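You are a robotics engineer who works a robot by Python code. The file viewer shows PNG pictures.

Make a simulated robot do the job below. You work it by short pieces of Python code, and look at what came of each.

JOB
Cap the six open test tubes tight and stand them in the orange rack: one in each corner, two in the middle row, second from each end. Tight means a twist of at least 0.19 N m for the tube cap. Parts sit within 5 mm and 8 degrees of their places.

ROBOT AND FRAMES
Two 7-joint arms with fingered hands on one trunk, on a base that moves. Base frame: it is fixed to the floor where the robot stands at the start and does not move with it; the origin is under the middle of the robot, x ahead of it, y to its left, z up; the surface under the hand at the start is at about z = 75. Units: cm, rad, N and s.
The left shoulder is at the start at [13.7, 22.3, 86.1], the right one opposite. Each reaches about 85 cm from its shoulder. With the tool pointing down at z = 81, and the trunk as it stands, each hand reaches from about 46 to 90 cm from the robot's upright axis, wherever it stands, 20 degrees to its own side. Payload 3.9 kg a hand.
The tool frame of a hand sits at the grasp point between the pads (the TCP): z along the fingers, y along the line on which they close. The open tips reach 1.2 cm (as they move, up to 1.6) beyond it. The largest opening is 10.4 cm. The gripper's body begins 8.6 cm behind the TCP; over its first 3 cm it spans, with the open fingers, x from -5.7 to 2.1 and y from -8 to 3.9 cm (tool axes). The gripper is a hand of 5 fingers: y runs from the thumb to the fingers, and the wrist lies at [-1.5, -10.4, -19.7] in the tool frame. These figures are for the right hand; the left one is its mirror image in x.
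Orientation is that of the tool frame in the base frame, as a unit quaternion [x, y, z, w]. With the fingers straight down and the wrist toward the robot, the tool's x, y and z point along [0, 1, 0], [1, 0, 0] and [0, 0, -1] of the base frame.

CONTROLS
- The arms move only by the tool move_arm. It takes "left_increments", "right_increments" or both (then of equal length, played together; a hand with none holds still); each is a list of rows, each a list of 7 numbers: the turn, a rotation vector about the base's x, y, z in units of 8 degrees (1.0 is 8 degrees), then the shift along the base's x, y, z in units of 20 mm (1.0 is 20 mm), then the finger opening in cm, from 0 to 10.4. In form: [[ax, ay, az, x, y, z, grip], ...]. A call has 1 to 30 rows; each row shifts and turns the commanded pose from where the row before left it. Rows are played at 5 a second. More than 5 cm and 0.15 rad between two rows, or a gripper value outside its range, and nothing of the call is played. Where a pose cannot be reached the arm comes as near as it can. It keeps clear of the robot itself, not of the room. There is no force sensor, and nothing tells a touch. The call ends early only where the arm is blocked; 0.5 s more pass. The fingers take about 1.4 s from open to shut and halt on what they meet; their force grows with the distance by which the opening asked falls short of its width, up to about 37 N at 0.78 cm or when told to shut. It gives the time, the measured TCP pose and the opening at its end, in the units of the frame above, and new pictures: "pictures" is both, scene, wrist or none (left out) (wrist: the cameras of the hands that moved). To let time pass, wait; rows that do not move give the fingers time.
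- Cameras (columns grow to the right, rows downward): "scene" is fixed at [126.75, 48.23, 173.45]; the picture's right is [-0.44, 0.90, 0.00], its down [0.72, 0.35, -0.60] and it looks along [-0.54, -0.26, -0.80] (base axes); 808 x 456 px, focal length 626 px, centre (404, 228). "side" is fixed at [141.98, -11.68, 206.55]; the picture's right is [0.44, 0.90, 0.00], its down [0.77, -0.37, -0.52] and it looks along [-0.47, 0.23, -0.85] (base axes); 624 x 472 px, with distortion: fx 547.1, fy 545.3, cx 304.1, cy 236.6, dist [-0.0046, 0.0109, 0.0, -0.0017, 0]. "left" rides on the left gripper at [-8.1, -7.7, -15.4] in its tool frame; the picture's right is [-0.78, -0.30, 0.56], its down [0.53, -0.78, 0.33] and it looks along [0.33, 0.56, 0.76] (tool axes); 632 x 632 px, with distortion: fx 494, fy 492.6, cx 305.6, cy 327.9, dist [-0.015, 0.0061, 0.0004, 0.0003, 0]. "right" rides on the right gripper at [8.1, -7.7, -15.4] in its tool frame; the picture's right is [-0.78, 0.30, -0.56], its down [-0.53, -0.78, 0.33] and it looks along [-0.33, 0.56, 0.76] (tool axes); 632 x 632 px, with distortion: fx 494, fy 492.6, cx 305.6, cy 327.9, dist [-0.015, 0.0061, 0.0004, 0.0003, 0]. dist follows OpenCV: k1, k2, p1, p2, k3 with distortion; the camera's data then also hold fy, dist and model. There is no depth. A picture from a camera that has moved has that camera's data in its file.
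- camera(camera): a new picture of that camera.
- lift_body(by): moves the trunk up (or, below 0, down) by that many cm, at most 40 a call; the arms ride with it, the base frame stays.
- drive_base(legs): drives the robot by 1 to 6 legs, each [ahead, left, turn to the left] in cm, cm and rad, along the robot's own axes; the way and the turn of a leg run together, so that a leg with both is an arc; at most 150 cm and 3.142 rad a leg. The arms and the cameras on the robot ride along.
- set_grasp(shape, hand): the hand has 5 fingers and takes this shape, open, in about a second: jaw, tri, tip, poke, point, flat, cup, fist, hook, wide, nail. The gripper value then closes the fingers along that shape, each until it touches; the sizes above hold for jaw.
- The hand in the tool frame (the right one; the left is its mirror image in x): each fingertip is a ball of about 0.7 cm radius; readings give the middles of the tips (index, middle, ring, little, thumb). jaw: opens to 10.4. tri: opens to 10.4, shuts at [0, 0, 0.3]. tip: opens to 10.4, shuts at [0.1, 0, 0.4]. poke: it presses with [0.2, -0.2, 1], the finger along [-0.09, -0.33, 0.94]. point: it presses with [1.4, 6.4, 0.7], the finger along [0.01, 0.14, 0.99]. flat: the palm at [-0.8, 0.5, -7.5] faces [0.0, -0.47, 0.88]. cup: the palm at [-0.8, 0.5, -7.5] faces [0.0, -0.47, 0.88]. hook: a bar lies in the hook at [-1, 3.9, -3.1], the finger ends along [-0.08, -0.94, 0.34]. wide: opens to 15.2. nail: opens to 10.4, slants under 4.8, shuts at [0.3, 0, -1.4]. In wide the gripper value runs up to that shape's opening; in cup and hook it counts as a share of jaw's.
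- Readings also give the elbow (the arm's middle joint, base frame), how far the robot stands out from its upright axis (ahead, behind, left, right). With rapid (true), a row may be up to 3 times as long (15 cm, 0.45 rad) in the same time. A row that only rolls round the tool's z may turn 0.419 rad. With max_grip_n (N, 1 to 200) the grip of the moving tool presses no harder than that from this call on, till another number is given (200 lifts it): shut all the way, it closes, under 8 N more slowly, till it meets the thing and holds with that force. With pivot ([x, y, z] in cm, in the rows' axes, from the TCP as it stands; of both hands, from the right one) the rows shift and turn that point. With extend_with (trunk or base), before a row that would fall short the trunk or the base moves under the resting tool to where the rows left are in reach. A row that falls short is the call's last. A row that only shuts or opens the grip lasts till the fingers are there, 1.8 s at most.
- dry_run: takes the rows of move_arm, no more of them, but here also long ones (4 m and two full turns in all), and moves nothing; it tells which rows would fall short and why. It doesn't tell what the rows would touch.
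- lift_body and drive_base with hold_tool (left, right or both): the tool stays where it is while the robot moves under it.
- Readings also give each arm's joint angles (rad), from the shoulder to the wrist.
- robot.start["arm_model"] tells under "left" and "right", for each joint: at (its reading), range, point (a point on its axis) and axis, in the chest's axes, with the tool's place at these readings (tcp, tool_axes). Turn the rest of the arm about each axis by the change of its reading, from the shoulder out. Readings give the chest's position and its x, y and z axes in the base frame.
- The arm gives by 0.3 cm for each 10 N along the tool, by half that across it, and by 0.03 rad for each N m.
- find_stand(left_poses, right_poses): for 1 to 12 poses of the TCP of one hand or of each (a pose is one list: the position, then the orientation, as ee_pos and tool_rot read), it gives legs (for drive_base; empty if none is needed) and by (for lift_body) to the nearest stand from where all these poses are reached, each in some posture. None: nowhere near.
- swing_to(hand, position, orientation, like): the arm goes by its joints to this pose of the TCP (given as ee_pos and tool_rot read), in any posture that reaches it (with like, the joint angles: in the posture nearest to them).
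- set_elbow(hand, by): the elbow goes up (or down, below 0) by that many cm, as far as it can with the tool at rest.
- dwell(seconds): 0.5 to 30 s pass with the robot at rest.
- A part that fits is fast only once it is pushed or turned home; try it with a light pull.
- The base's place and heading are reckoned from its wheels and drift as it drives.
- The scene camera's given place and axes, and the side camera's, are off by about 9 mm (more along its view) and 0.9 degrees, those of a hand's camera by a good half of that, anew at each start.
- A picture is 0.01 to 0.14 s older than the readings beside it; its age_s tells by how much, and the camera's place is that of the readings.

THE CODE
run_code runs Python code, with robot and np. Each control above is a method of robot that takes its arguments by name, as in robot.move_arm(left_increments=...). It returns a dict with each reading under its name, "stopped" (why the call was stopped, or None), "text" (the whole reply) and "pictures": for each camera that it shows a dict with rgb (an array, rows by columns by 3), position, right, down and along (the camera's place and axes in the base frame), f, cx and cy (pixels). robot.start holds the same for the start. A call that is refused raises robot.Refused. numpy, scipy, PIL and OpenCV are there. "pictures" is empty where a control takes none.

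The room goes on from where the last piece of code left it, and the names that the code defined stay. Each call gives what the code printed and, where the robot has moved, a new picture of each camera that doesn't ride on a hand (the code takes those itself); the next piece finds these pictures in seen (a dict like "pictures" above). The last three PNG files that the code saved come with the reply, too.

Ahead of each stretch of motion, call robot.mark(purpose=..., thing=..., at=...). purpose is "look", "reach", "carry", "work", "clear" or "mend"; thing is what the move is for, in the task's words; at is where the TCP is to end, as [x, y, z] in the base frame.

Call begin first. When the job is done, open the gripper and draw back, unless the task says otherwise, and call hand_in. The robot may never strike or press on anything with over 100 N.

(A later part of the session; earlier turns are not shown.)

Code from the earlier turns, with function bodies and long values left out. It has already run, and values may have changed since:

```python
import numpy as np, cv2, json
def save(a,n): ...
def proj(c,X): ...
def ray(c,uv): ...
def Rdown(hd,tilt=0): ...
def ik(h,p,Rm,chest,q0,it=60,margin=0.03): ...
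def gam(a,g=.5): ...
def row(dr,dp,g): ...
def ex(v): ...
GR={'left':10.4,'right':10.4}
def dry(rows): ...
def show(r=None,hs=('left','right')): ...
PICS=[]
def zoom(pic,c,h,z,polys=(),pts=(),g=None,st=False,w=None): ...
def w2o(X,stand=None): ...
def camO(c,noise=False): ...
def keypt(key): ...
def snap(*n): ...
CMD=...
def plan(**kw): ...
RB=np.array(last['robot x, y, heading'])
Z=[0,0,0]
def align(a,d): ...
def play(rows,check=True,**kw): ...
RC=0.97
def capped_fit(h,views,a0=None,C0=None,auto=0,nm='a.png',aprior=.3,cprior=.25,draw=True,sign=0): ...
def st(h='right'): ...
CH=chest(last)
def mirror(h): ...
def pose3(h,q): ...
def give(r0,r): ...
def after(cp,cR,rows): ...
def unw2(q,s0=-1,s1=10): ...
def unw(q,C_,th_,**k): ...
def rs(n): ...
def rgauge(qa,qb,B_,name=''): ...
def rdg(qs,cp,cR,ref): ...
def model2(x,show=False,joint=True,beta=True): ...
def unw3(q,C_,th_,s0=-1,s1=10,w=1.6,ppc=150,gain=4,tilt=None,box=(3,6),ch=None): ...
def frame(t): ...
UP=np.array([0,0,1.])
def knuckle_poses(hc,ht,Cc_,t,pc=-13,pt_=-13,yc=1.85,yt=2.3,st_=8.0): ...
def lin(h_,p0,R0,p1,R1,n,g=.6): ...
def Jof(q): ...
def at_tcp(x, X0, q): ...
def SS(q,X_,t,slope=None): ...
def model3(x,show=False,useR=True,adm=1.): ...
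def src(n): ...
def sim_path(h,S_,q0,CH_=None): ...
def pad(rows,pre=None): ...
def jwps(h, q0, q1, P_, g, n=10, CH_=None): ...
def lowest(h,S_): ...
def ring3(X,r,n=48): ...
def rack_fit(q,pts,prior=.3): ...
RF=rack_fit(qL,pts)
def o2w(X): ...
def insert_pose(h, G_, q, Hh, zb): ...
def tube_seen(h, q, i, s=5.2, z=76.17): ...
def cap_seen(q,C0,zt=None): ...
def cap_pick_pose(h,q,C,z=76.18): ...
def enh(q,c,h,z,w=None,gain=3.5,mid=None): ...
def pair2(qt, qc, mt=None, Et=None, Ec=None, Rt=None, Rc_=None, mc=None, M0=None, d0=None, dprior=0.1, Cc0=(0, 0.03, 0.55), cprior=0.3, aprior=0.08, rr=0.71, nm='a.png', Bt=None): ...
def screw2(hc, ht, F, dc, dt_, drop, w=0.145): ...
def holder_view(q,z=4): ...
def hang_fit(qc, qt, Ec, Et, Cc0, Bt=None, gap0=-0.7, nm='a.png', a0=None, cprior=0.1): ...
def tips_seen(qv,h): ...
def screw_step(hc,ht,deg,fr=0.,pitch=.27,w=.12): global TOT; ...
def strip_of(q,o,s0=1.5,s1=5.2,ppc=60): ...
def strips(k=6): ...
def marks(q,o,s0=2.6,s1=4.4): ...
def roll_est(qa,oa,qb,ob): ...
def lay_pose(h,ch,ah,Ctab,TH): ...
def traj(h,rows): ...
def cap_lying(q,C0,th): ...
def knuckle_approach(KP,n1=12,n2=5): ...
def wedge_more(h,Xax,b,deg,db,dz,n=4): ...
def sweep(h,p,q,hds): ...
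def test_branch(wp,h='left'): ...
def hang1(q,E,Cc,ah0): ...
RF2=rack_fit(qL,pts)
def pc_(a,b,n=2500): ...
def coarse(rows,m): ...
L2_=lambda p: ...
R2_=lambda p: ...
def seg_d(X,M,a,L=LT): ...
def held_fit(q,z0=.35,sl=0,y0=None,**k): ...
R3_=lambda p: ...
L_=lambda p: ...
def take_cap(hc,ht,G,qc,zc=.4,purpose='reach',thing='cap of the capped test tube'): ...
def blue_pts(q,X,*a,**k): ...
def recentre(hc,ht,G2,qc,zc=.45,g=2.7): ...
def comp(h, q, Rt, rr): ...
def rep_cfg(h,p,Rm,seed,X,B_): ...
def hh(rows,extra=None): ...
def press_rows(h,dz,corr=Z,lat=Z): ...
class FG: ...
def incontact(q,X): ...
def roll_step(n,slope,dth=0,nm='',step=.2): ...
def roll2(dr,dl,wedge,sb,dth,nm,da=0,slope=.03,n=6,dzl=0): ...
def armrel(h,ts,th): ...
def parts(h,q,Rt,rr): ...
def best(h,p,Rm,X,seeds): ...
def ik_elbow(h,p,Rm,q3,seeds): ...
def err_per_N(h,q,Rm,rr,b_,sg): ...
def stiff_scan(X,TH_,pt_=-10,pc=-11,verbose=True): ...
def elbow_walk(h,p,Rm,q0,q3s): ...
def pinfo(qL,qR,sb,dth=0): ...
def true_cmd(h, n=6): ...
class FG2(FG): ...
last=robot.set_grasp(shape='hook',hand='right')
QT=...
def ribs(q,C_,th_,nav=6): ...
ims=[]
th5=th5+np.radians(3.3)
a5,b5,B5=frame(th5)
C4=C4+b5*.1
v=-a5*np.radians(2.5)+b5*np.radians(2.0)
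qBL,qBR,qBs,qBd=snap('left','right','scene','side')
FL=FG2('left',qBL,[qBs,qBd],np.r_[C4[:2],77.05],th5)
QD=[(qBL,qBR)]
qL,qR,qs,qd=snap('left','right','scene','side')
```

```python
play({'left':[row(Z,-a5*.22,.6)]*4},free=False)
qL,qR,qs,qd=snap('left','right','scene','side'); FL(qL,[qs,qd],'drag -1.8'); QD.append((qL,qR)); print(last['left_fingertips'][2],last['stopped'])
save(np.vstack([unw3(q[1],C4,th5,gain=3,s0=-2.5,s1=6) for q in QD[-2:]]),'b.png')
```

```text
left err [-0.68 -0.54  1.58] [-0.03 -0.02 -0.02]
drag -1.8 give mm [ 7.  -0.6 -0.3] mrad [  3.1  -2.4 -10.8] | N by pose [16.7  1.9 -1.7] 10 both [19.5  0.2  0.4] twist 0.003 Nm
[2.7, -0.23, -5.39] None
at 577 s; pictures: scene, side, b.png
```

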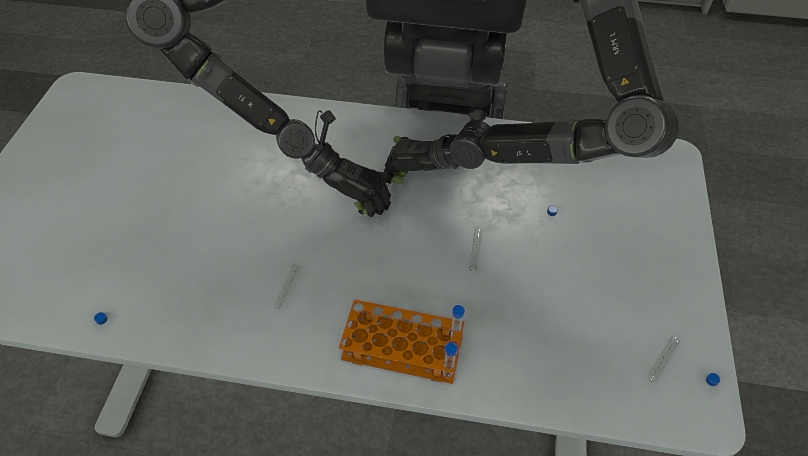

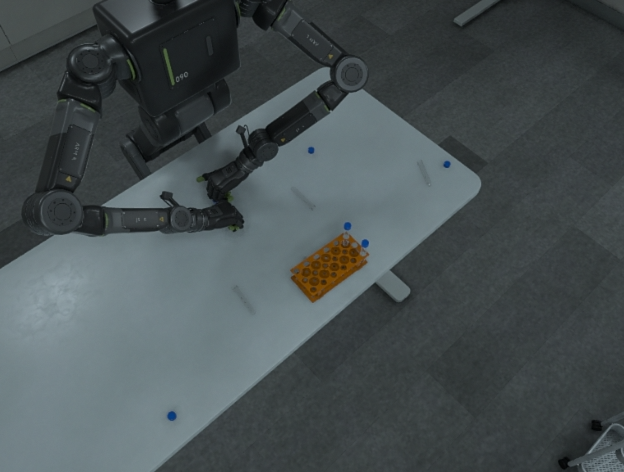

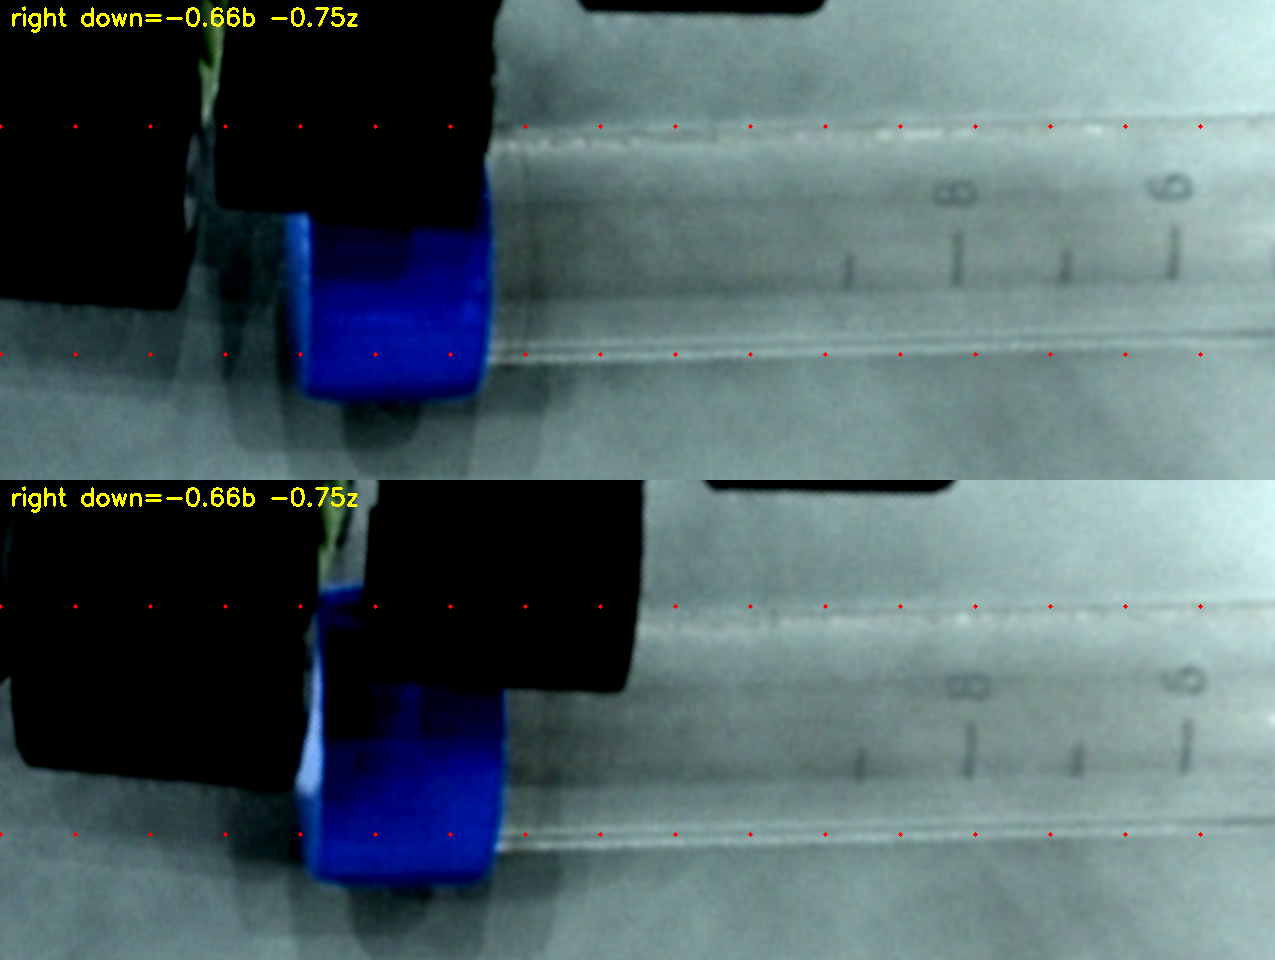

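```python
Xr=w2o(keypt(('H',2,1))); c=[]
for i,q in enumerate(PICS):
    if q['name'] not in('left','right') or q['state']['time']<100: continue
    cam=camO(q); d=Xr-cam['position']; dep=d@cam['along']
    if dep<5: continue
    u=proj(cam,Xr)[0]
    if 40<u[0]<600 and 40<u[1]<600:
        c.append((round(np.linalg.norm(d)),i,round(-d[2]/np.linalg.norm(d),2),int(((q['rgb'][...,0].astype(int)-q['rgb'][...,2])>50).sum())))
c.sort(key=lambda t:-t[3]); print(c[:20]); lo=sorted(c,key=lambda t:t[2]); print(lo[:10])
sel=[]
for t in c:
    if all(abs(t[1]-s)>5 for s in sel): sel.append(t[1])
    if len(sel)==6: break
ims=[gam(PICS[i]['rgb'],.7) for i in sel]
while len(ims)<6: ims.append(ims[0]*0)
save(np.vstack([np.hstack(ims[:3]),np.hstack(ims[3:])]),'a.png'); print(sel)
```

```text
[(25, 285, np.float64(0.84), 72294), (27, 283, np.float64(0.86), 63741), (28, 290, np.float64(0.88), 58232), (30, 281, np.float64(0.89), 55276), (29, 356, np.float64(0.79), 39211), (31, 359, np.float64(0.81), 38304), (32, 354, np.float64(0.82), 37061), (37, 72, np.float64(0.75), 32402), (39, 74, np.float64(0.73), 28546), (36, 68, np.float64(0.78), 28171), (36, 64, np.float64(0.78), 27818), (36, 70, np.float64(0.78), 27723), (36, 66, np.float64(0.78), 27425), (35, 318, np.float64(0.78), 27251), (35, 307, np.float64(0.78), 26884), (35, 316, np.float64(0.78), 26514), (35, 314, np.float64(0.78), 26428), (35, 311, np.float64(0.78), 26141), (35, 309, np.float64(0.78), 26084), (40, 153, np.float64(0.71), 24594)]
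[(33, 220, np.float64(0.08), 2051), (32, 222, np.float64(0.09), 1955), (32, 224, np.float64(0.09), 1815), (33, 218, np.float64(0.13), 2474), (31, 335, np.float64(0.18), 2566), (29, 250, np.float64(0.18), 2339), (29, 252, np.float64(0.18), 1904), (30, 248, np.float64(0.18), 1782), (30, 337, np.float64(0.2), 2343), (30, 339, np.float64(0.2), 1898)]
[285, 356, 72, 64, 318, 307]
at 577 s; pictures: a.png
```

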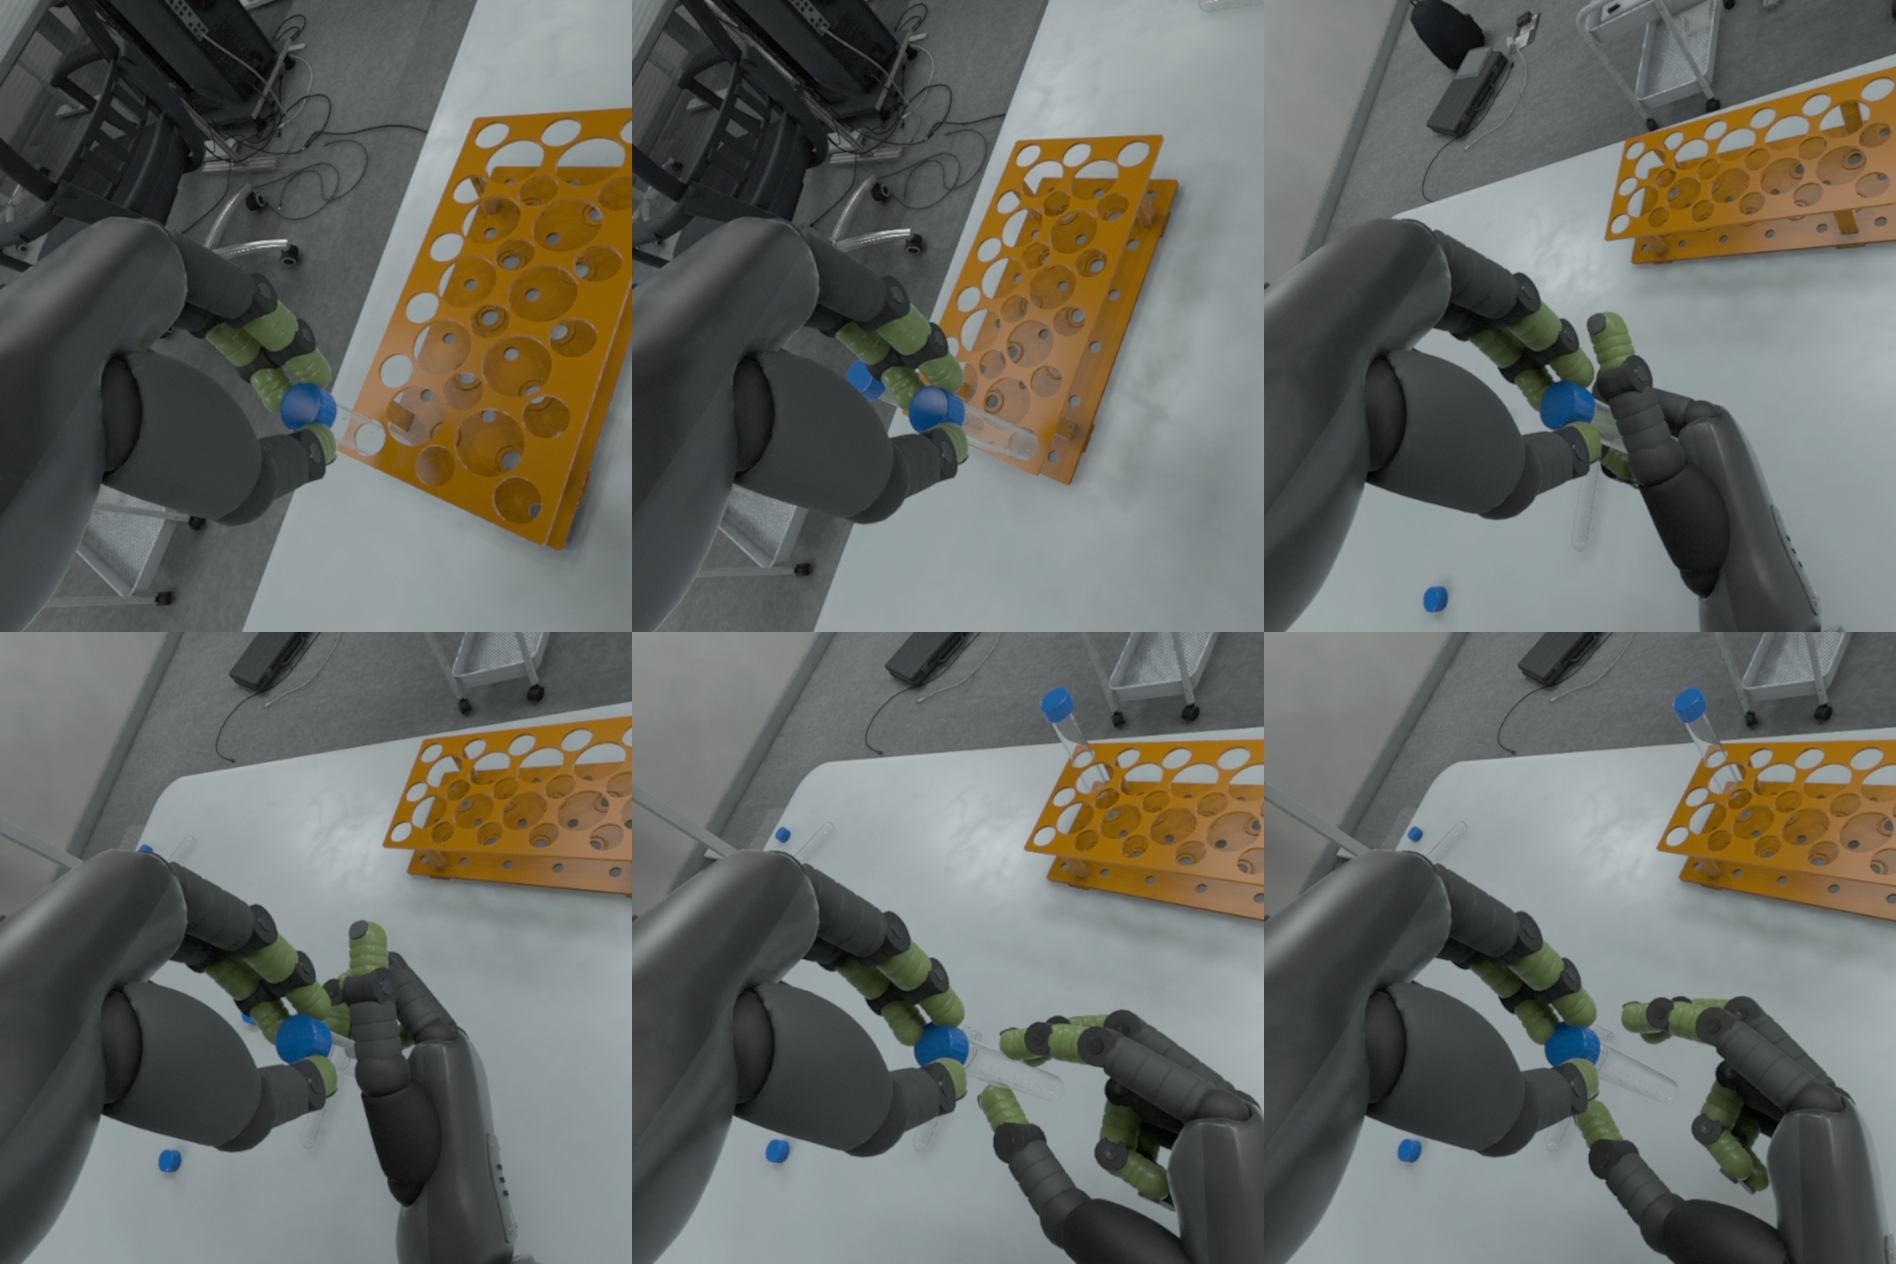

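```python
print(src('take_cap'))
def HP(i,j): return RF(('H',0,0))+(RF(('H',5,0))-RF(('H',0,0)))*i/5+(RF(('H',0,2))-RF(('H',0,0)))*j/2
print([np.round(HP(*k),2) for k in((0,0),(5,0),(5,2),(0,2))],RF2(('H',5,0)))
def hold_pose(h,X,hd,pitch=-4.5):
    Rm=Rdown(RB[2]+np.radians(hd))@ex(np.array([np.radians(pitch),0,0])); return np.r_[X[:2],79.73]-Rm@(np.array([-1,2.0,-2.6])*mirror(h)),Rm
pl,Rl=CMD['left']; pr,Rr=CMD['right']
for hdl,hdr in((-50,60),(-60,75),(-40,45)):
    pH,RH=hold_pose('right',HP(1,.5),hdr); pC=np.r_[HP(5,0)[:2],85.3]; RC_=Rdown(RB[2]+np.radians(hdl))
    rows,S=plan(v=3.2,smooth=1.5,left=[(pl+a5*.7+UP*1.2-b5*.3,Rl,.6),(pl+UP*7+a5*.7,Rl,.6),(pC+UP*5.5+[-8,-3,0],RC_,.6),(pC+UP*4.6,RC_,.6)],right=[(pr+UP*4,Rr,.6),(pH+UP*6+[-6,-2,0],RH,.6),(pH+UP*1.2,RH,.6)])
    print(hdl,hdr,len(rows['left']),hh(rows).min(),dry(rows)[:250])
    QLs=sim_path('left',S['left'],last['left_joint angles']); QRs=sim_path('right',S['right'],last['right_joint angles']); print(np.round(QLs[-1],2),np.round(QRs[-1],2))
    for T3_,n_ in((pC,'T1'),(np.r_[HP(5,2)[:2],85.3],'T3')):
        print('  ',n_,[hd for hd in range(0,-150,-15) if ik('left',T3_,Rdown(RB[2]+np.radians(hd)),CH,QLs[-1][:7],it=100)[1]])
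```

```text
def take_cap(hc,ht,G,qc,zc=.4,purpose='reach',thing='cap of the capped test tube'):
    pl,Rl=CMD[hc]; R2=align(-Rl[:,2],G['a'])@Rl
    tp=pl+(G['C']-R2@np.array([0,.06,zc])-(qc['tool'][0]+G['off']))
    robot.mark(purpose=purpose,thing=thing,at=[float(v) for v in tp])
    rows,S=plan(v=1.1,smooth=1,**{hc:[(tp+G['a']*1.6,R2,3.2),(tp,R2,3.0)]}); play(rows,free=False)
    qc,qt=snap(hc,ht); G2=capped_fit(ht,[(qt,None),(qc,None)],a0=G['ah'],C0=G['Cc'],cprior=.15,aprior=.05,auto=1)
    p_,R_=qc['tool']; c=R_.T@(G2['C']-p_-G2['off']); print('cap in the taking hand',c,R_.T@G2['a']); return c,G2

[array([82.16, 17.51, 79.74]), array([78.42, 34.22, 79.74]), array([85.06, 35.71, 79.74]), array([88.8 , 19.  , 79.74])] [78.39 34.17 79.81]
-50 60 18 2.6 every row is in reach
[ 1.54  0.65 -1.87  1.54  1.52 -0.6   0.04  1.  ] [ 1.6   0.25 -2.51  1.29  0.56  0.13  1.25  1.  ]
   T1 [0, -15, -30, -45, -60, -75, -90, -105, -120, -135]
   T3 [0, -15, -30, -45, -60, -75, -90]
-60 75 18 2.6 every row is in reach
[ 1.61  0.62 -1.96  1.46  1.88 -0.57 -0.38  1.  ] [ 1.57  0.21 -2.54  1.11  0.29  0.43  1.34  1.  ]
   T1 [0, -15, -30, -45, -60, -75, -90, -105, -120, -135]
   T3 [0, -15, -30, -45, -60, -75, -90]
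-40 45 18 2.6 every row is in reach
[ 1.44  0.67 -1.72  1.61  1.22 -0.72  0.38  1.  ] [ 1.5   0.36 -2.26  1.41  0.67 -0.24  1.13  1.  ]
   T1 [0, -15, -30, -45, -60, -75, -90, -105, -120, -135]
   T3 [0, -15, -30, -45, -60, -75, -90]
at 577 s; pictures: scene, side
```

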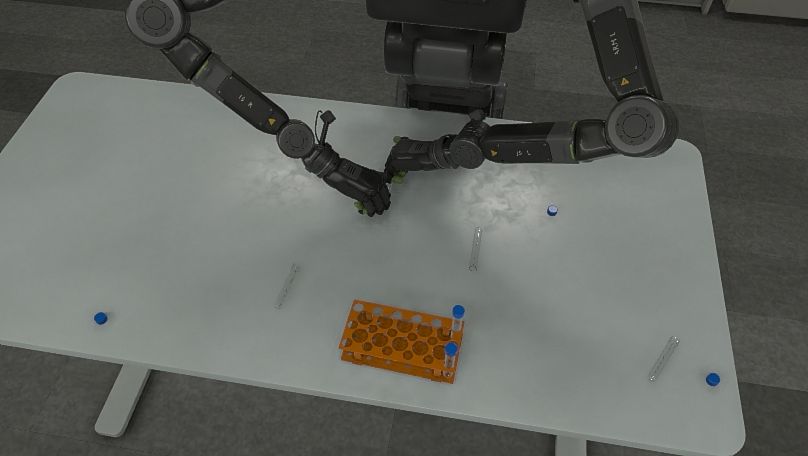

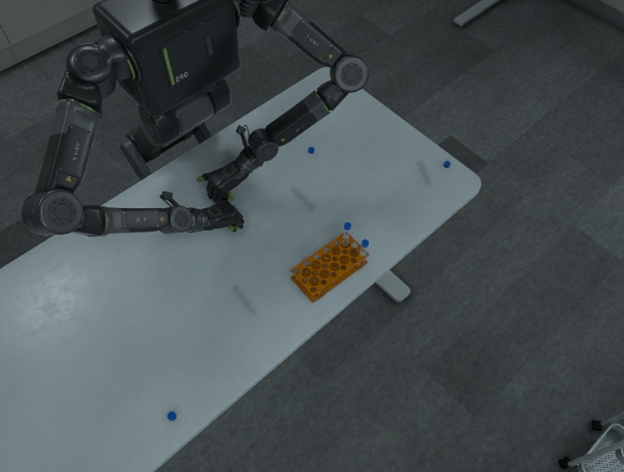

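```python
pH,RH=hold_pose('right',HP(1,.5),60); pC=np.r_[HP(5,0)[:2],85.3]; RC_=Rdown(RB[2]+np.radians(-50))
pre={'left':[row(Z,a5*.65,.6),row(Z,UP*.9+a5*.1-b5*.2,.6),row(Z,UP*1.2-b5*.2,.6)],'right':[row(Z,UP*.4,.6),row(Z,UP*.8,.6),row(Z,UP*1.2,.6)]}
s0={h:after(*CMD[h],pre[h]) for h in pre}
rows,S=plan(v=3.4,smooth=1.5,start=s0,left=[(s0['left'][0]+UP*4,Rl,.6),(pC+UP*5.0+[-8,-3,0],RC_,.6),(pC+UP*4.6,RC_,.6)],right=[(s0['right'][0]+UP*2,Rr,.6),(pH+UP*5+[-6,-2,0],RH,.6),(pH+UP*1.2,RH,.6)])
rows={h:pre[h]+rows[h] for h in rows}; print(len(rows['left']),hh(rows))
robot.mark(purpose='reach',thing='cap of the tube in the near left corner (to tighten it wedged in the rack); the rack (to hold it down)',at=[float(v) for v in pC+UP*4.6])
play(rows)
last=robot.set_grasp(shape='tri',hand='left'); GR['left']=10.4
qL,qR,qs=snap('left','right','scene'); show()
ims=[]
for q in(qL,qR):
    cam=camO(q); im=gam(q['rgb'],.7).copy()
    for i in range(6):
        for j in range(3):
            if (HP(i,j)-cam['position'])@cam['along']>5: cv2.polylines(im,[np.round(proj(cam,ring3(HP(i,j),.87))*16-8).astype(np.int32)],True,(0,255,255),1,cv2.LINE_AA,4)
    ims.append(cv2.resize(im,None,fx=1.5,fy=1.5,interpolation=cv2.INTER_CUBIC))
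save(np.hstack(ims),'a.png')
```

```text
19 [2.6 3.3 3.4 3.3 3.4 3.5 3.  2.9 3.1 3.5 4.  4.1 4.2 4.5 5.2 6.6 7.6 8.1 8.5 8.7]
   left err [-0.12  0.08  0.08] [-0.01  0.01 -0.  ]
   right err [ 0.01 -0.06 -0.  ] [-0.01 -0.   -0.  ]
t 582.5 stopped None chest [27.42, 9.91, 121.18]
left [78.31 34.3  89.97] x [ 0.58  0.82 -0.01] z [-0.01 -0.01 -1.  ] hd -35.2 w 9.39 
   q [1.541, 0.654, -1.859, 1.553, 1.52, -0.614, 0.047] elb [46.34, 57.36, 119.24] 
   tips [[-0.86, 5.85, 0.28], [0.97, 5.36, 0.35], [2.57, -0.74, -5.54], [3.76, -0.78, -6.04], [-0.41, -5.37, 0.31]]
right [81.78 19.68 77.96] x [-0.96  0.26 -0.  ] z [ 0.02  0.07 -1.  ] hd 74.7 w 0.2 
   q [1.609, 0.25, -2.522, 1.3, 0.606, 0.119, 1.204] elb [69.78, -9.16, 120.16] 
   tips [[0.78, 0.14, -5.21], [-0.98, 0.2, -4.85], [-2.65, -0.14, -5.41], [-4.39, -0.26, -6.2], [4.98, 4.77, -4.19]]
at 583 s; pictures: scene, side, a.png
```

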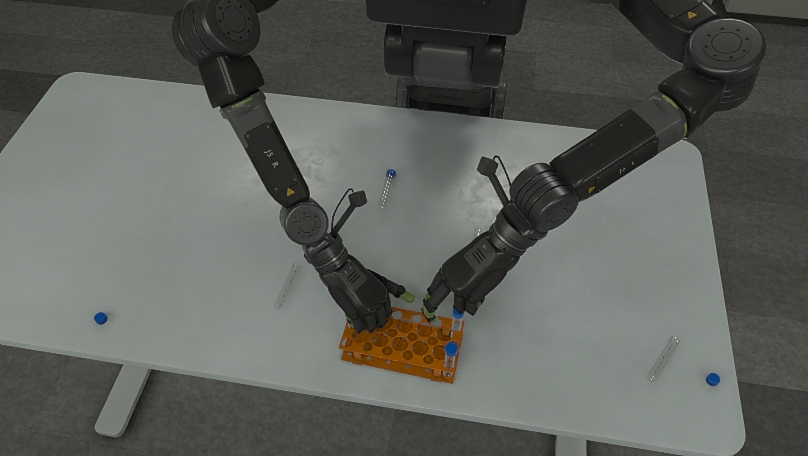

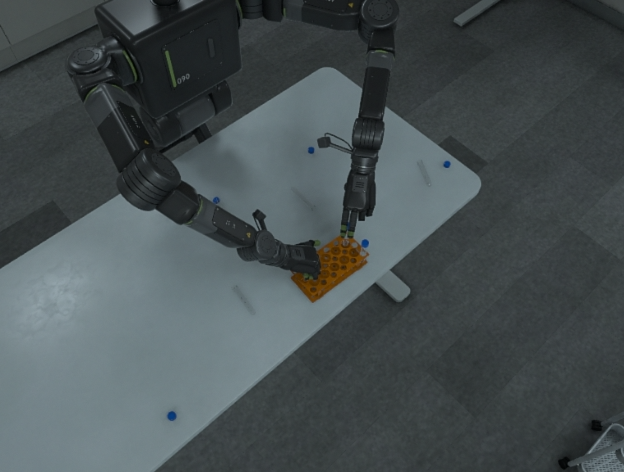

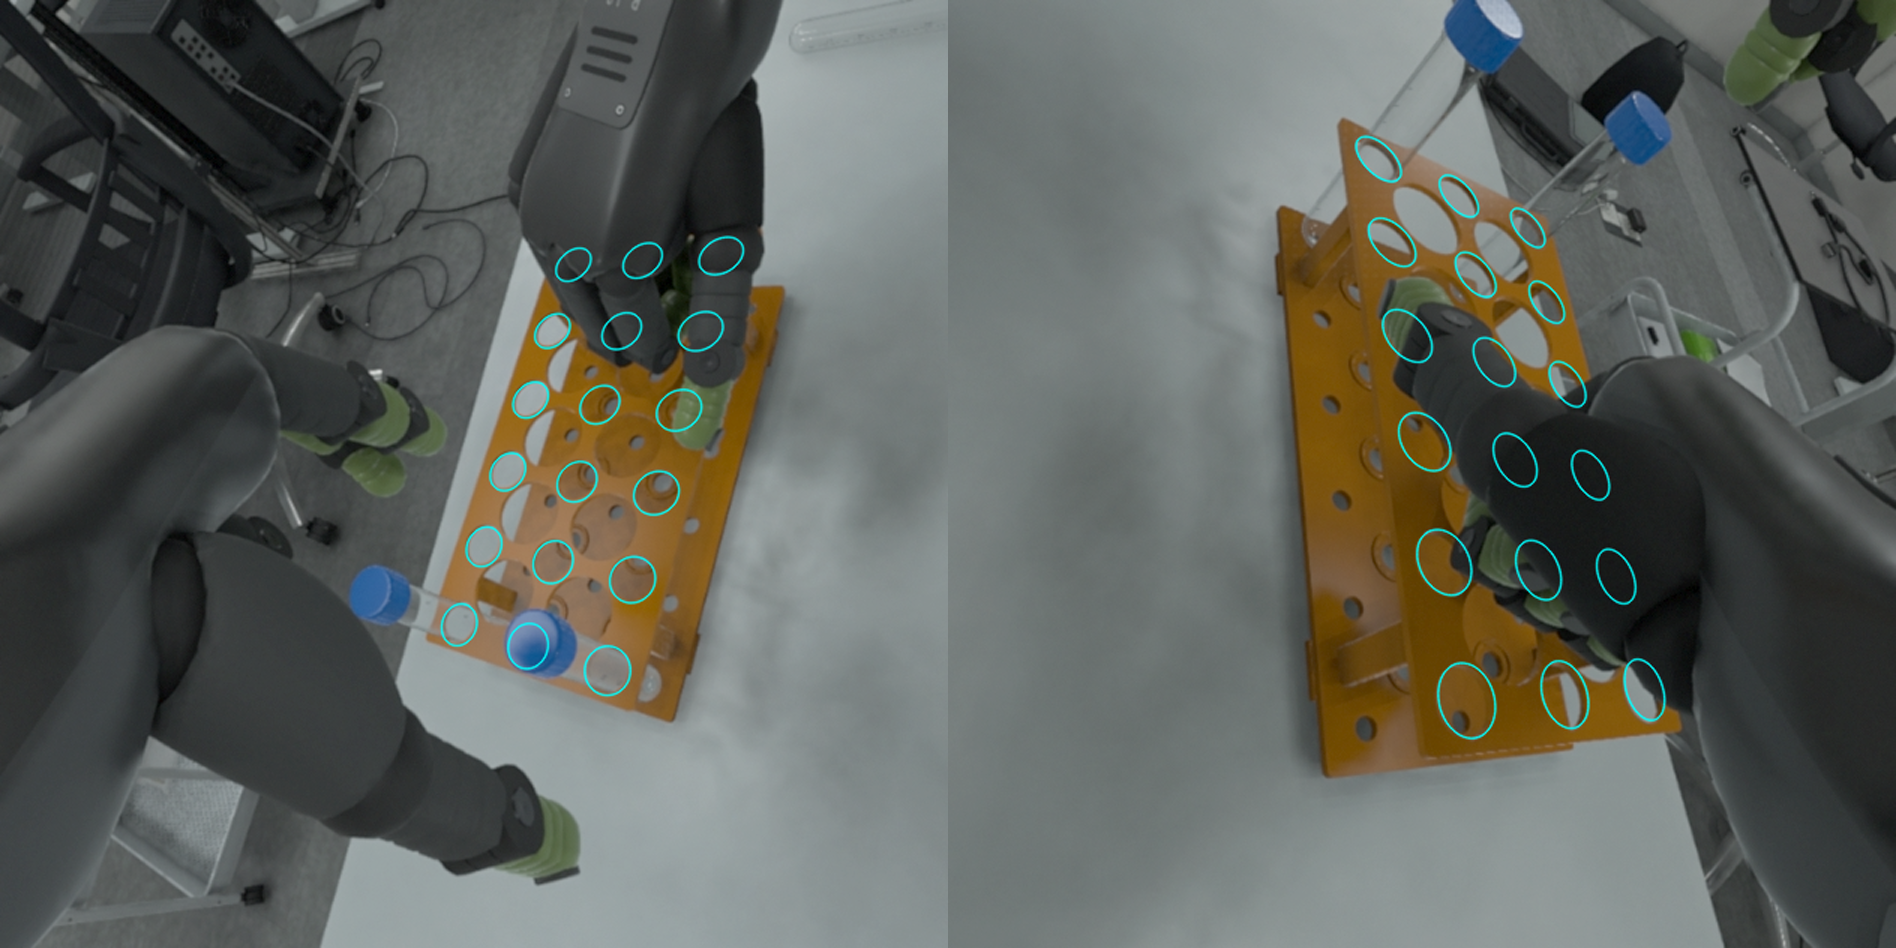

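```python
p_,R_=qL['tool']; G=capped_fit('left',[(qL,None),(qR,None)],a0=R_.T@-UP,C0=R_.T@(np.r_[HP(5,0)[:2],84.85]-p_),cprior=.3,aprior=.05,auto=1)
def press_to(h,Xc,N,gap,g=.6):
    # rows that press with about N at the point Xc, gap cm below, so that the hand itself does not creep sideways
    p,Rm=CMD[h]; C_=comp(h,last[h+'_joint angles'],Rm,Xc-(p-UP*gap)); e=C_@(UP*N); d=-(e[:3]/10+np.cross(e[3:]/1e3,Xc-(p-UP*gap))); print('  press',np.round(d,2))
    return [row(Z,-UP*gap*.55,g),row(Z,-UP*gap*.45,g)]+[row(Z,d*f,g) for f in(.2,.27,.27,.18,.08)]
Xh=np.r_[HP(1,.5)[:2],79.73]; rr=press_to('right',Xh,40,1.2)
pl,Rl=CMD['left']; R2=align(-qL['tool'][1][:,2],G['a'])@Rl; tp=pl+(G['C']-R2@np.array([0,.06,.42])-qL['tool'][0])
rl,S=plan(v=1.0,smooth=1,left=[(tp+G['a']*2.0,R2,3.2),(tp,R2,3.0)]); rl['left']=[r[:6]+[3.1] for r in rl['left']]; print(len(rl['left']))
z6R=pose3('right',qR); qR0=qR
robot.mark(purpose='reach',thing='cap of the tube in the near left corner; hold the rack down',at=[float(v) for v in tp])
play(pad({'right':rr,**rl}),free=False); st('left')
qL,qR=snap('left','right'); p_,R_=qL['tool']
G=capped_fit('left',[(qL,None),(qR,None)],a0=R_.T@-G['a'],C0=R_.T@(G['C']-p_),cprior=.2,aprior=.05,auto=1)
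save(np.hstack([gam(qR0['rgb'],.7),gam(qR['rgb'],.7)]),'b.png')
```

```text
cap in hand [0.03 0.26 5.02] axis in hand [ 0.01 -0.    1.  ] sd [0.04 0.04 0.1  0.   0.  ] 
  C [78.46 34.16 84.94] a [ 0.01 -0.    1.  ] (0.5 deg off vertical) bottom [78.38 34.18 75.54] off [ 0.04  0.04 -0.    0.02  0.43] cost 16.4/182
  press [-0.17 -0.24 -1.81]
6
   right err [0.25 0.36 1.96] [ 0.03 -0.03  0.  ]
   left err [0.04 0.05 0.02] [ 0.    0.01 -0.  ]
   left w 3.16 I [-0.79, 2.18, 0.38] M [0.84, 2.16, 0.44] T [-0.02, -2.39, 0.28]
cap in hand [-0.02 -0.06  0.5 ] axis in hand [0.01 0.01 1.  ] sd [0.04 0.04 0.08 0.01 0.  ] 
  C [78.38 34.2  84.92] a [-0.01 -0.01  1.  ] (0.6 deg off vertical) bottom [78.43 34.29 75.52] off [-0.01 -0.01 -0.05 -0.14  0.38] cost 21.2/180
at 585 s; pictures: scene, side, a.png, b.png
```

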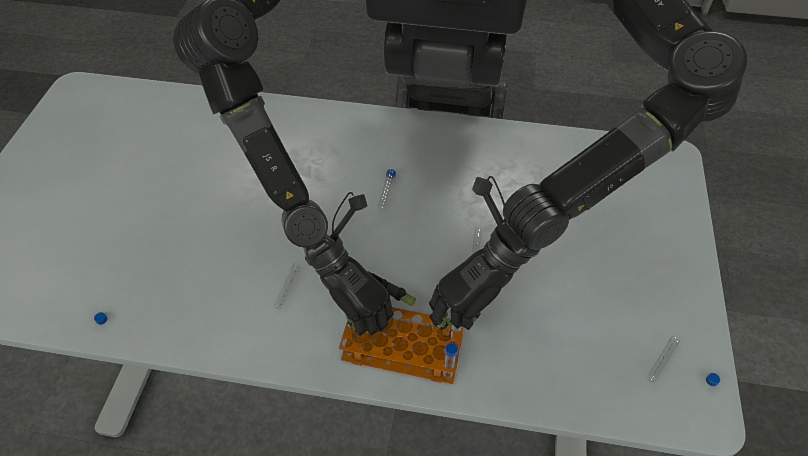

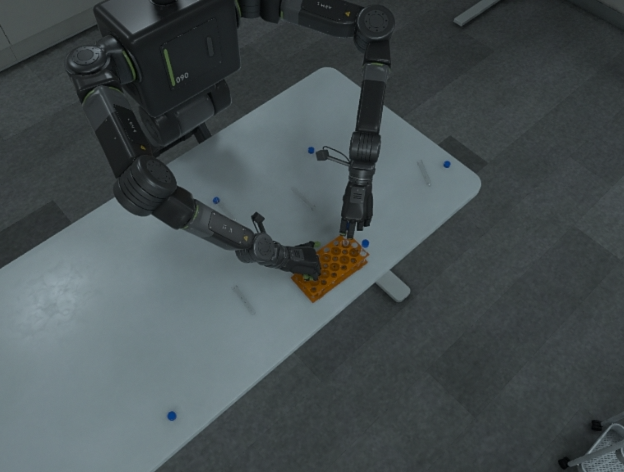

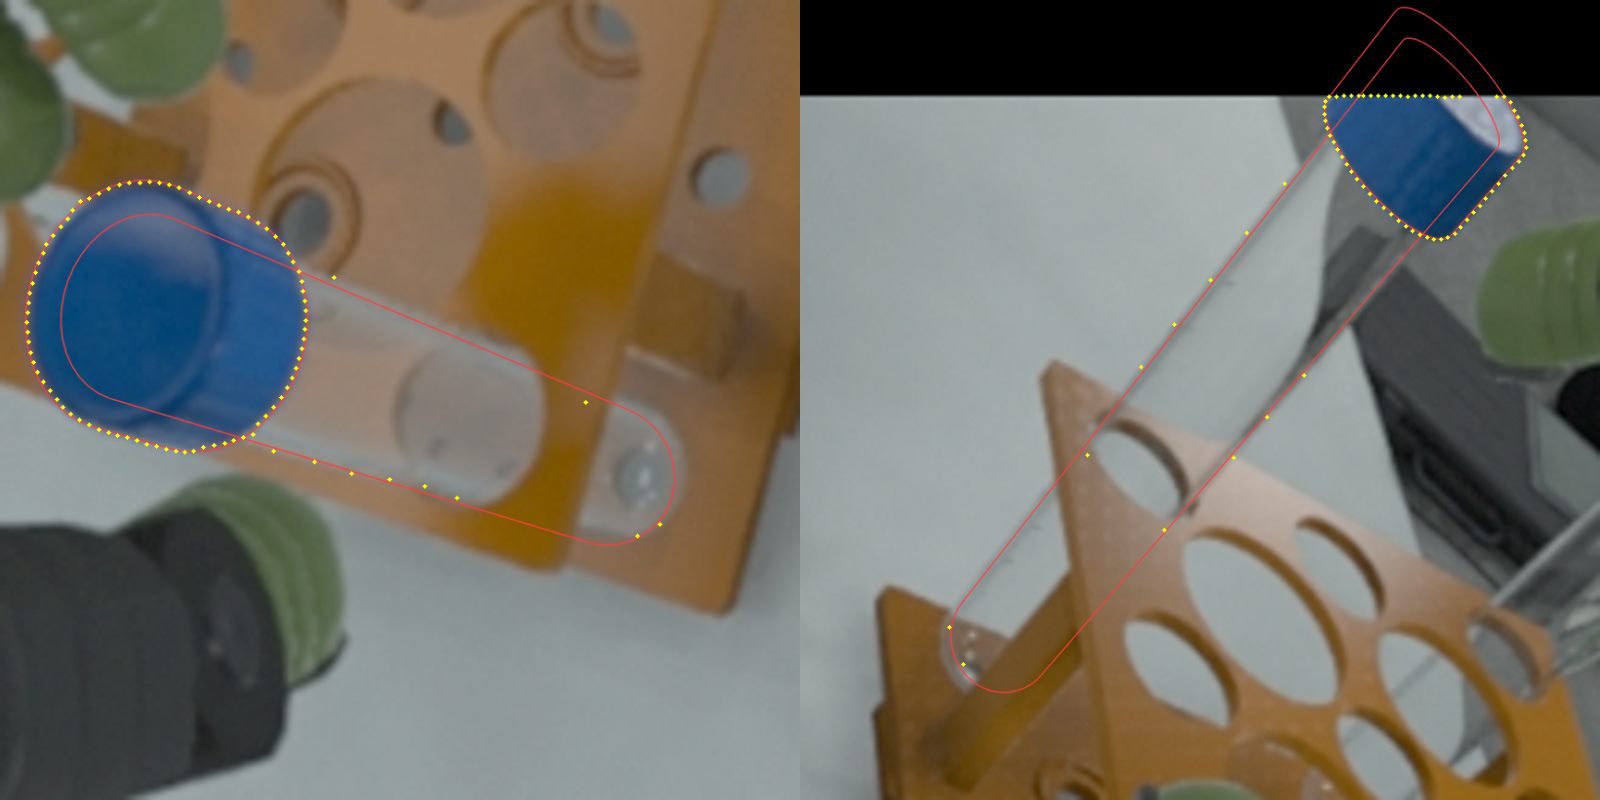

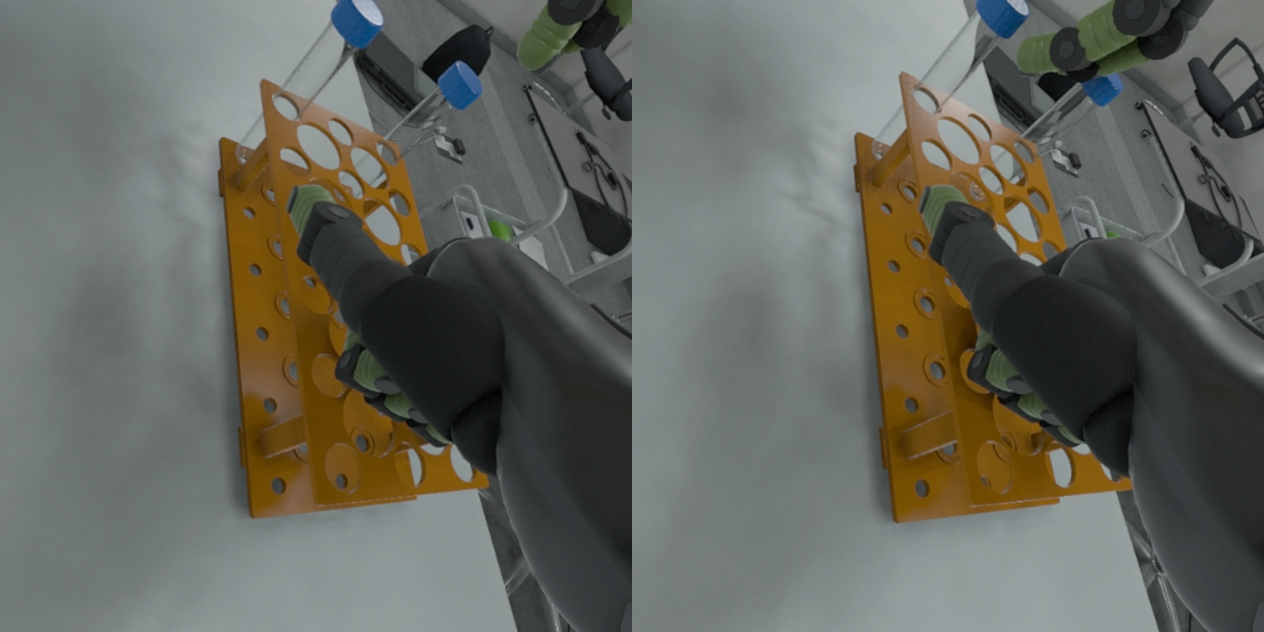

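```python
play({'left':[row(Z,-UP*.1-CMD['left'][1][:,1]*.08,3.1)]},free=False)
qZ=snap('left'); zL=pose3('left',qZ)
play({'left':[row(Z,Z,0)]},free=False,max_grip_n=25); last=robot.dwell(seconds=.6); st('left')
qL,qR=snap('left','right'); QK=[(qL,qR)]
HOLE=np.r_[HP(5,0)[:2],79.62]; U=HOLE-Xh; U[2]=0; U/=np.linalg.norm(U); thU=np.arctan2(U[1],U[0])
def force(h,z0,q,rr):
    t,w=give(z0,pose3(h,q)); C_=comp(h,q['state'][h+'_joint angles'],q['tool'][1],q['tool'][1]@rr); W=np.array([.8]*3+[4.]*3)
    F_=np.linalg.lstsq(C_/W[:,None],np.r_[t,w]/W,rcond=None)[0]; B_=frame(thU)[2]; print('  force (along pull, across, up)',np.round(B_@F_,1),'give mm',np.round(B_@t,1),'mrad',np.round(B_@w,1)); return F_
force('left',zL,qL,np.array([0,0,.4]))
def arc_rows(h,pv,v,n,shift=Z):
    p,Rm=CMD[h]; o=[]
    for k in range(n):
        p2=pv+ex(v/n)@(p-pv)+np.array(shift)/n; o.append(row(v/n,p2-p,0)); p=p2; pv=pv+np.array(shift)/n
    return {h:o}
robot.mark(purpose='work',thing='test tube (wedge it in its rack hole to tighten the cap)',at=[float(v) for v in CMD['left'][0]+U*.8])
AXT=np.cross(UP,U); TILTD=8
play(arc_rows('left',HOLE,AXT*np.radians(8),3),free=False); st('left')
qL,qR=snap('left','right'); QK.append((qL,qR)); force('left',zL,qL,np.array([0,0,.4]))
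def kview(Q):
    save(np.hstack([zoom(q[1],(300,105),105,4,g=.7) for q in Q]),'a.png'); save(np.hstack([zoom(q[0],(355,420),95,4,g=.7) for q in Q]),'b.png')
kview(QK[-2:])
```

```text
left err [-0.09 -0.03  0.09] [ 0.    0.01 -0.  ]
   left err [-0.11 -0.01  0.11] [ 0.    0.01 -0.  ]
   left w 1.01 I [-0.8, 1.32, 0.4] M [0.97, 1.25, 0.34] T [-0.04, -1.24, 0.24]
  force (along pull, across, up) [-0.1  0.8  1.8] give mm [-0.2  0.4  1. ] mrad [-1.5 -1.   0.2]
   left err [-0.04  0.02  0.15] [ 0.    0.01 -0.  ]
   left w 0.98 I [-0.8, 1.32, 0.4] M [0.93, 1.15, 0.42] T [-0.03, -1.31, 0.17]
  force (along pull, across, up) [1.4 2.6 1. ] give mm [1.  1.1 0.7] mrad [-1.6  0.5 -0. ]
at 589 s; pictures: scene, side, a.png, b.png
```

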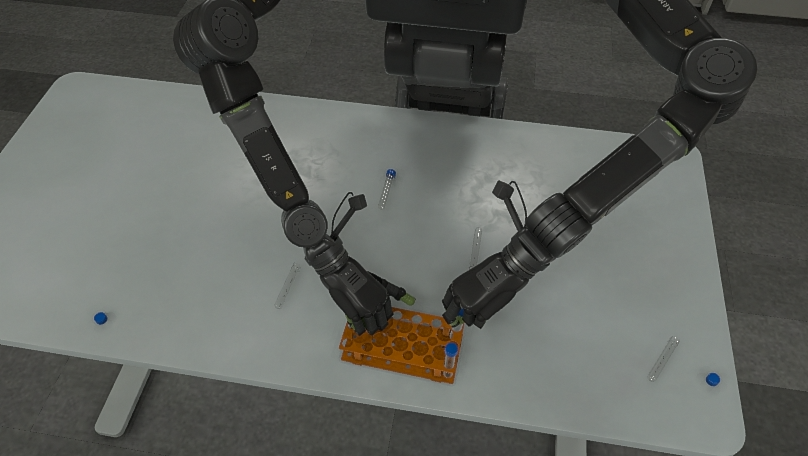

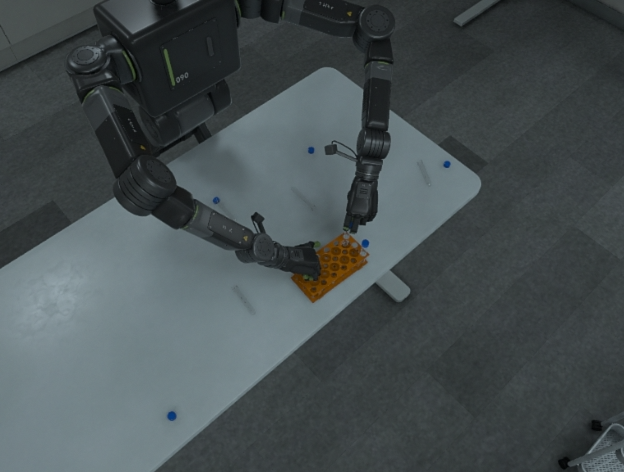

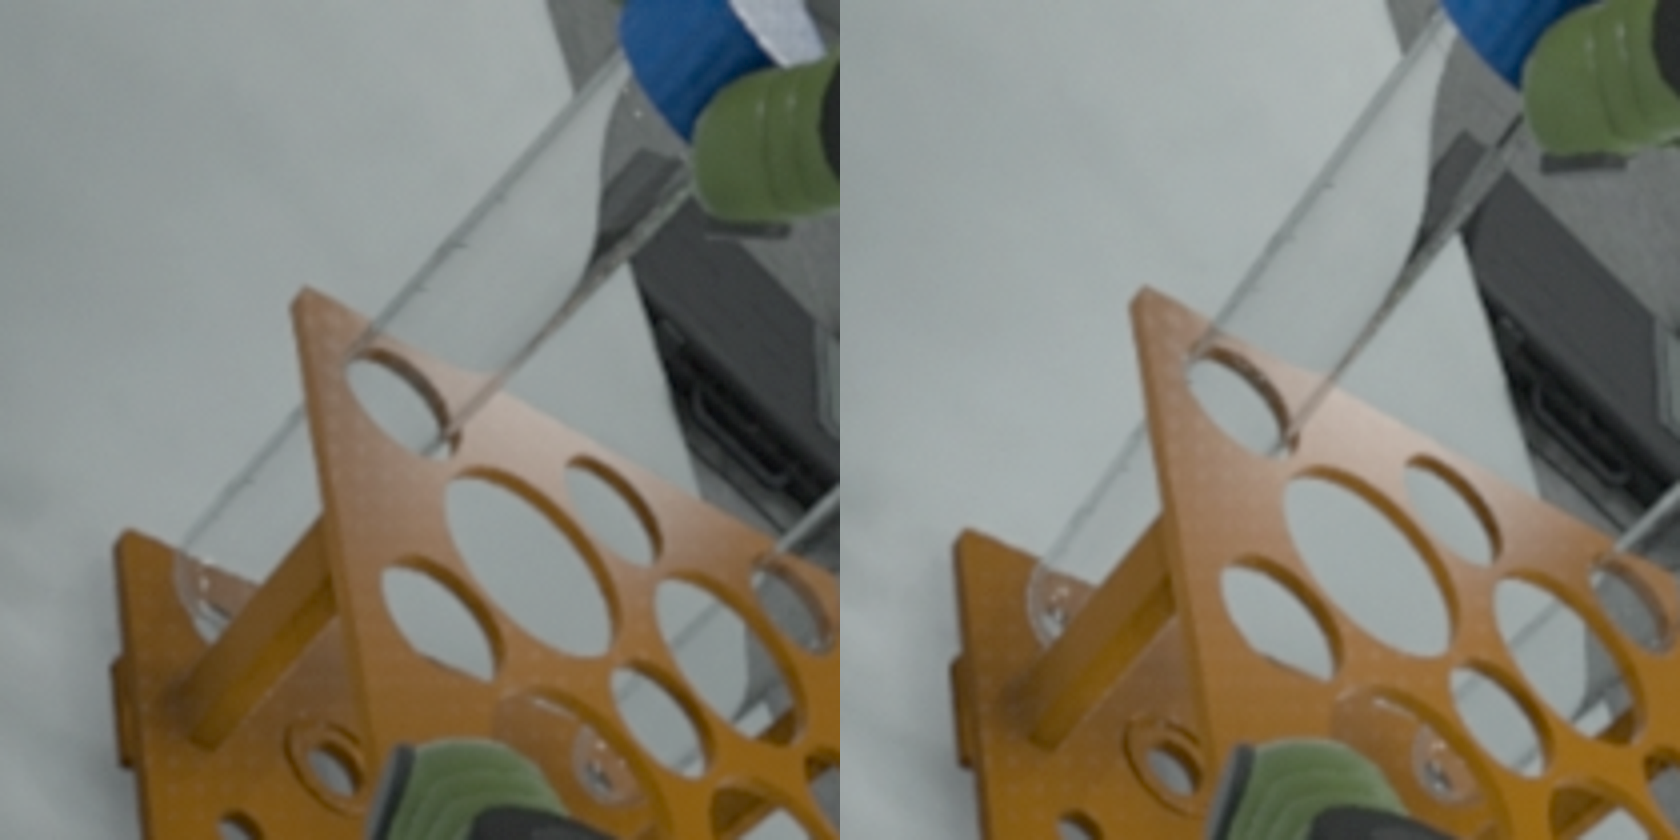

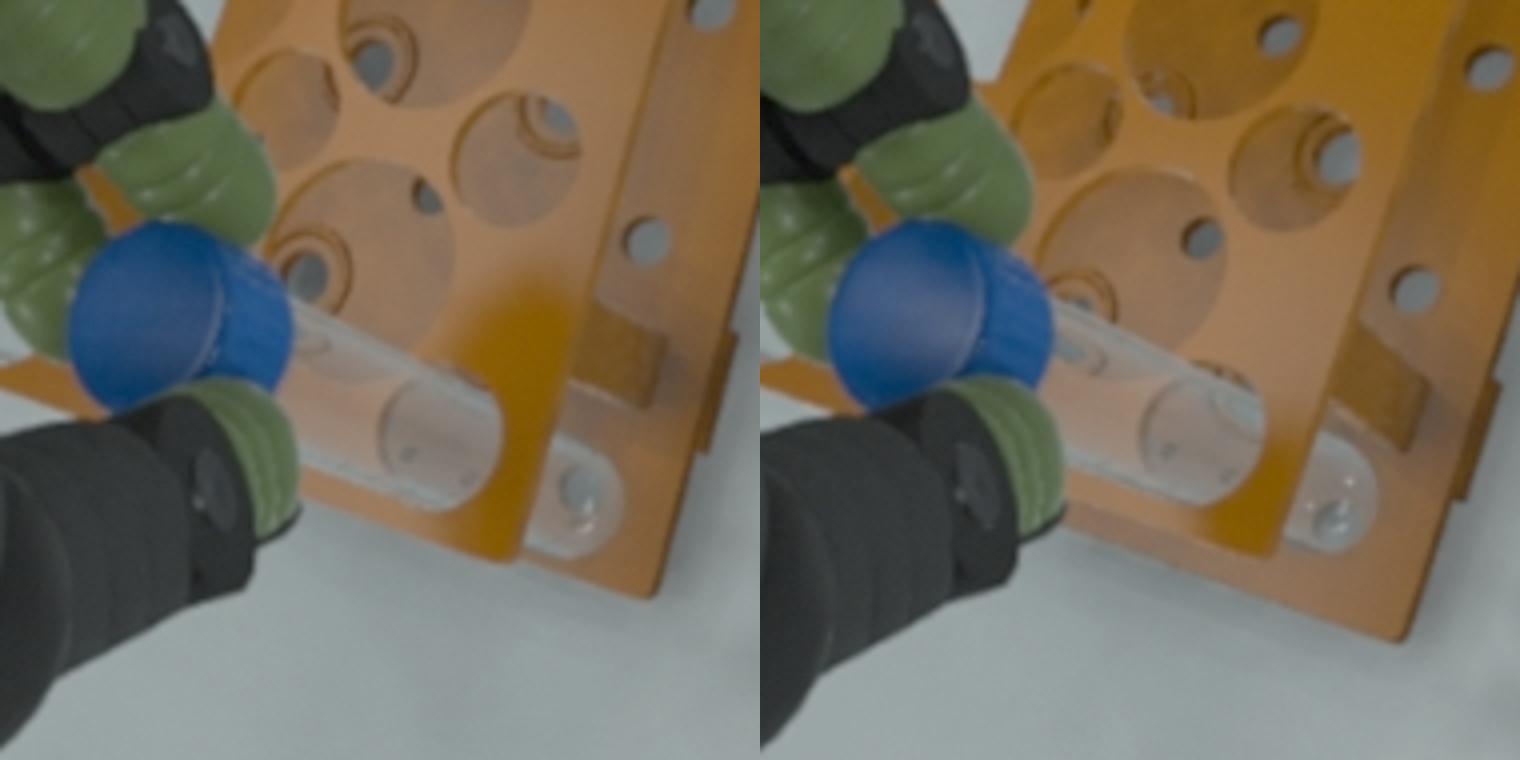

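```python
def onz(q,uv,z):
    t,d=ray(camO(q),np.array(uv,float)); return t+d*(z-t[2])/d[2]
EL=(HP(5,0)-HP(0,0)); EL[2]=0; EL/=np.linalg.norm(EL); ES=np.cross(EL,UP)
def rk(X): d=np.array(X)-HP(5,0); return np.round([d@EL,d@ES,X[2]],2)
qR=QK[0][1]; qL=QK[0][0]
print('post base',[rk(onz(qR,np.array(u)/4+[195,0],75.55)) for u in((183,718),(207,752),(260,640))])
print('from left',[rk(onz(qL,np.array(u)/4+[260,325],75.55)) for u in((665,340),(645,405),(575,378),(600,298))])
print('other post',[rk(onz(qR,np.array(u),75.55)) for u in((902-632,432),(908-632,459))])
print('plate corners',rk(onz(qR,np.array((305,287))/4+[195,0],79.73)),rk(onz(qR,np.array((130,528))/4+[195,0],75.55)),rk(onz(qR,(897-632,520),75.55)))
print('foot',[rk(onz(qR,np.array(u)/4+[195,0],75.2)) for u in((112,665),(122,765))],[rk(onz(qR,u,75.2)) for u in((881-632,428),(884-632,468))])
print('U',U@EL,U@ES)
```

```text
post base [array([-1.95, -0.8 , 75.55]), array([-2.38, -0.49, 75.55]), array([-0.02,  0.63, 75.55])]
from left [array([-2.21, -0.75, 75.55]), array([-1.31, -0.71, 75.55]), array([-1.41,  0.35, 75.55]), array([-2.55,  0.3 , 75.55])]
other post [array([-14.99,  -0.88,  75.55]), array([-16.07,  -0.75,  75.55])]
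plate corners [ 1.12 -1.27 79.73] [ 1.07 -1.28 75.55] [-18.29  -1.58  75.55]
foot [array([-1.11, -1.55, 75.2 ]), array([-2.73, -1.56, 75.2 ])] [array([-14.74,  -1.63,  75.2 ]), array([-16.32,  -1.68,  75.2 ])]
U 0.9923828571413345 -0.12319198371648185
at 589 s; pictures: none, as the robot has not moved
```

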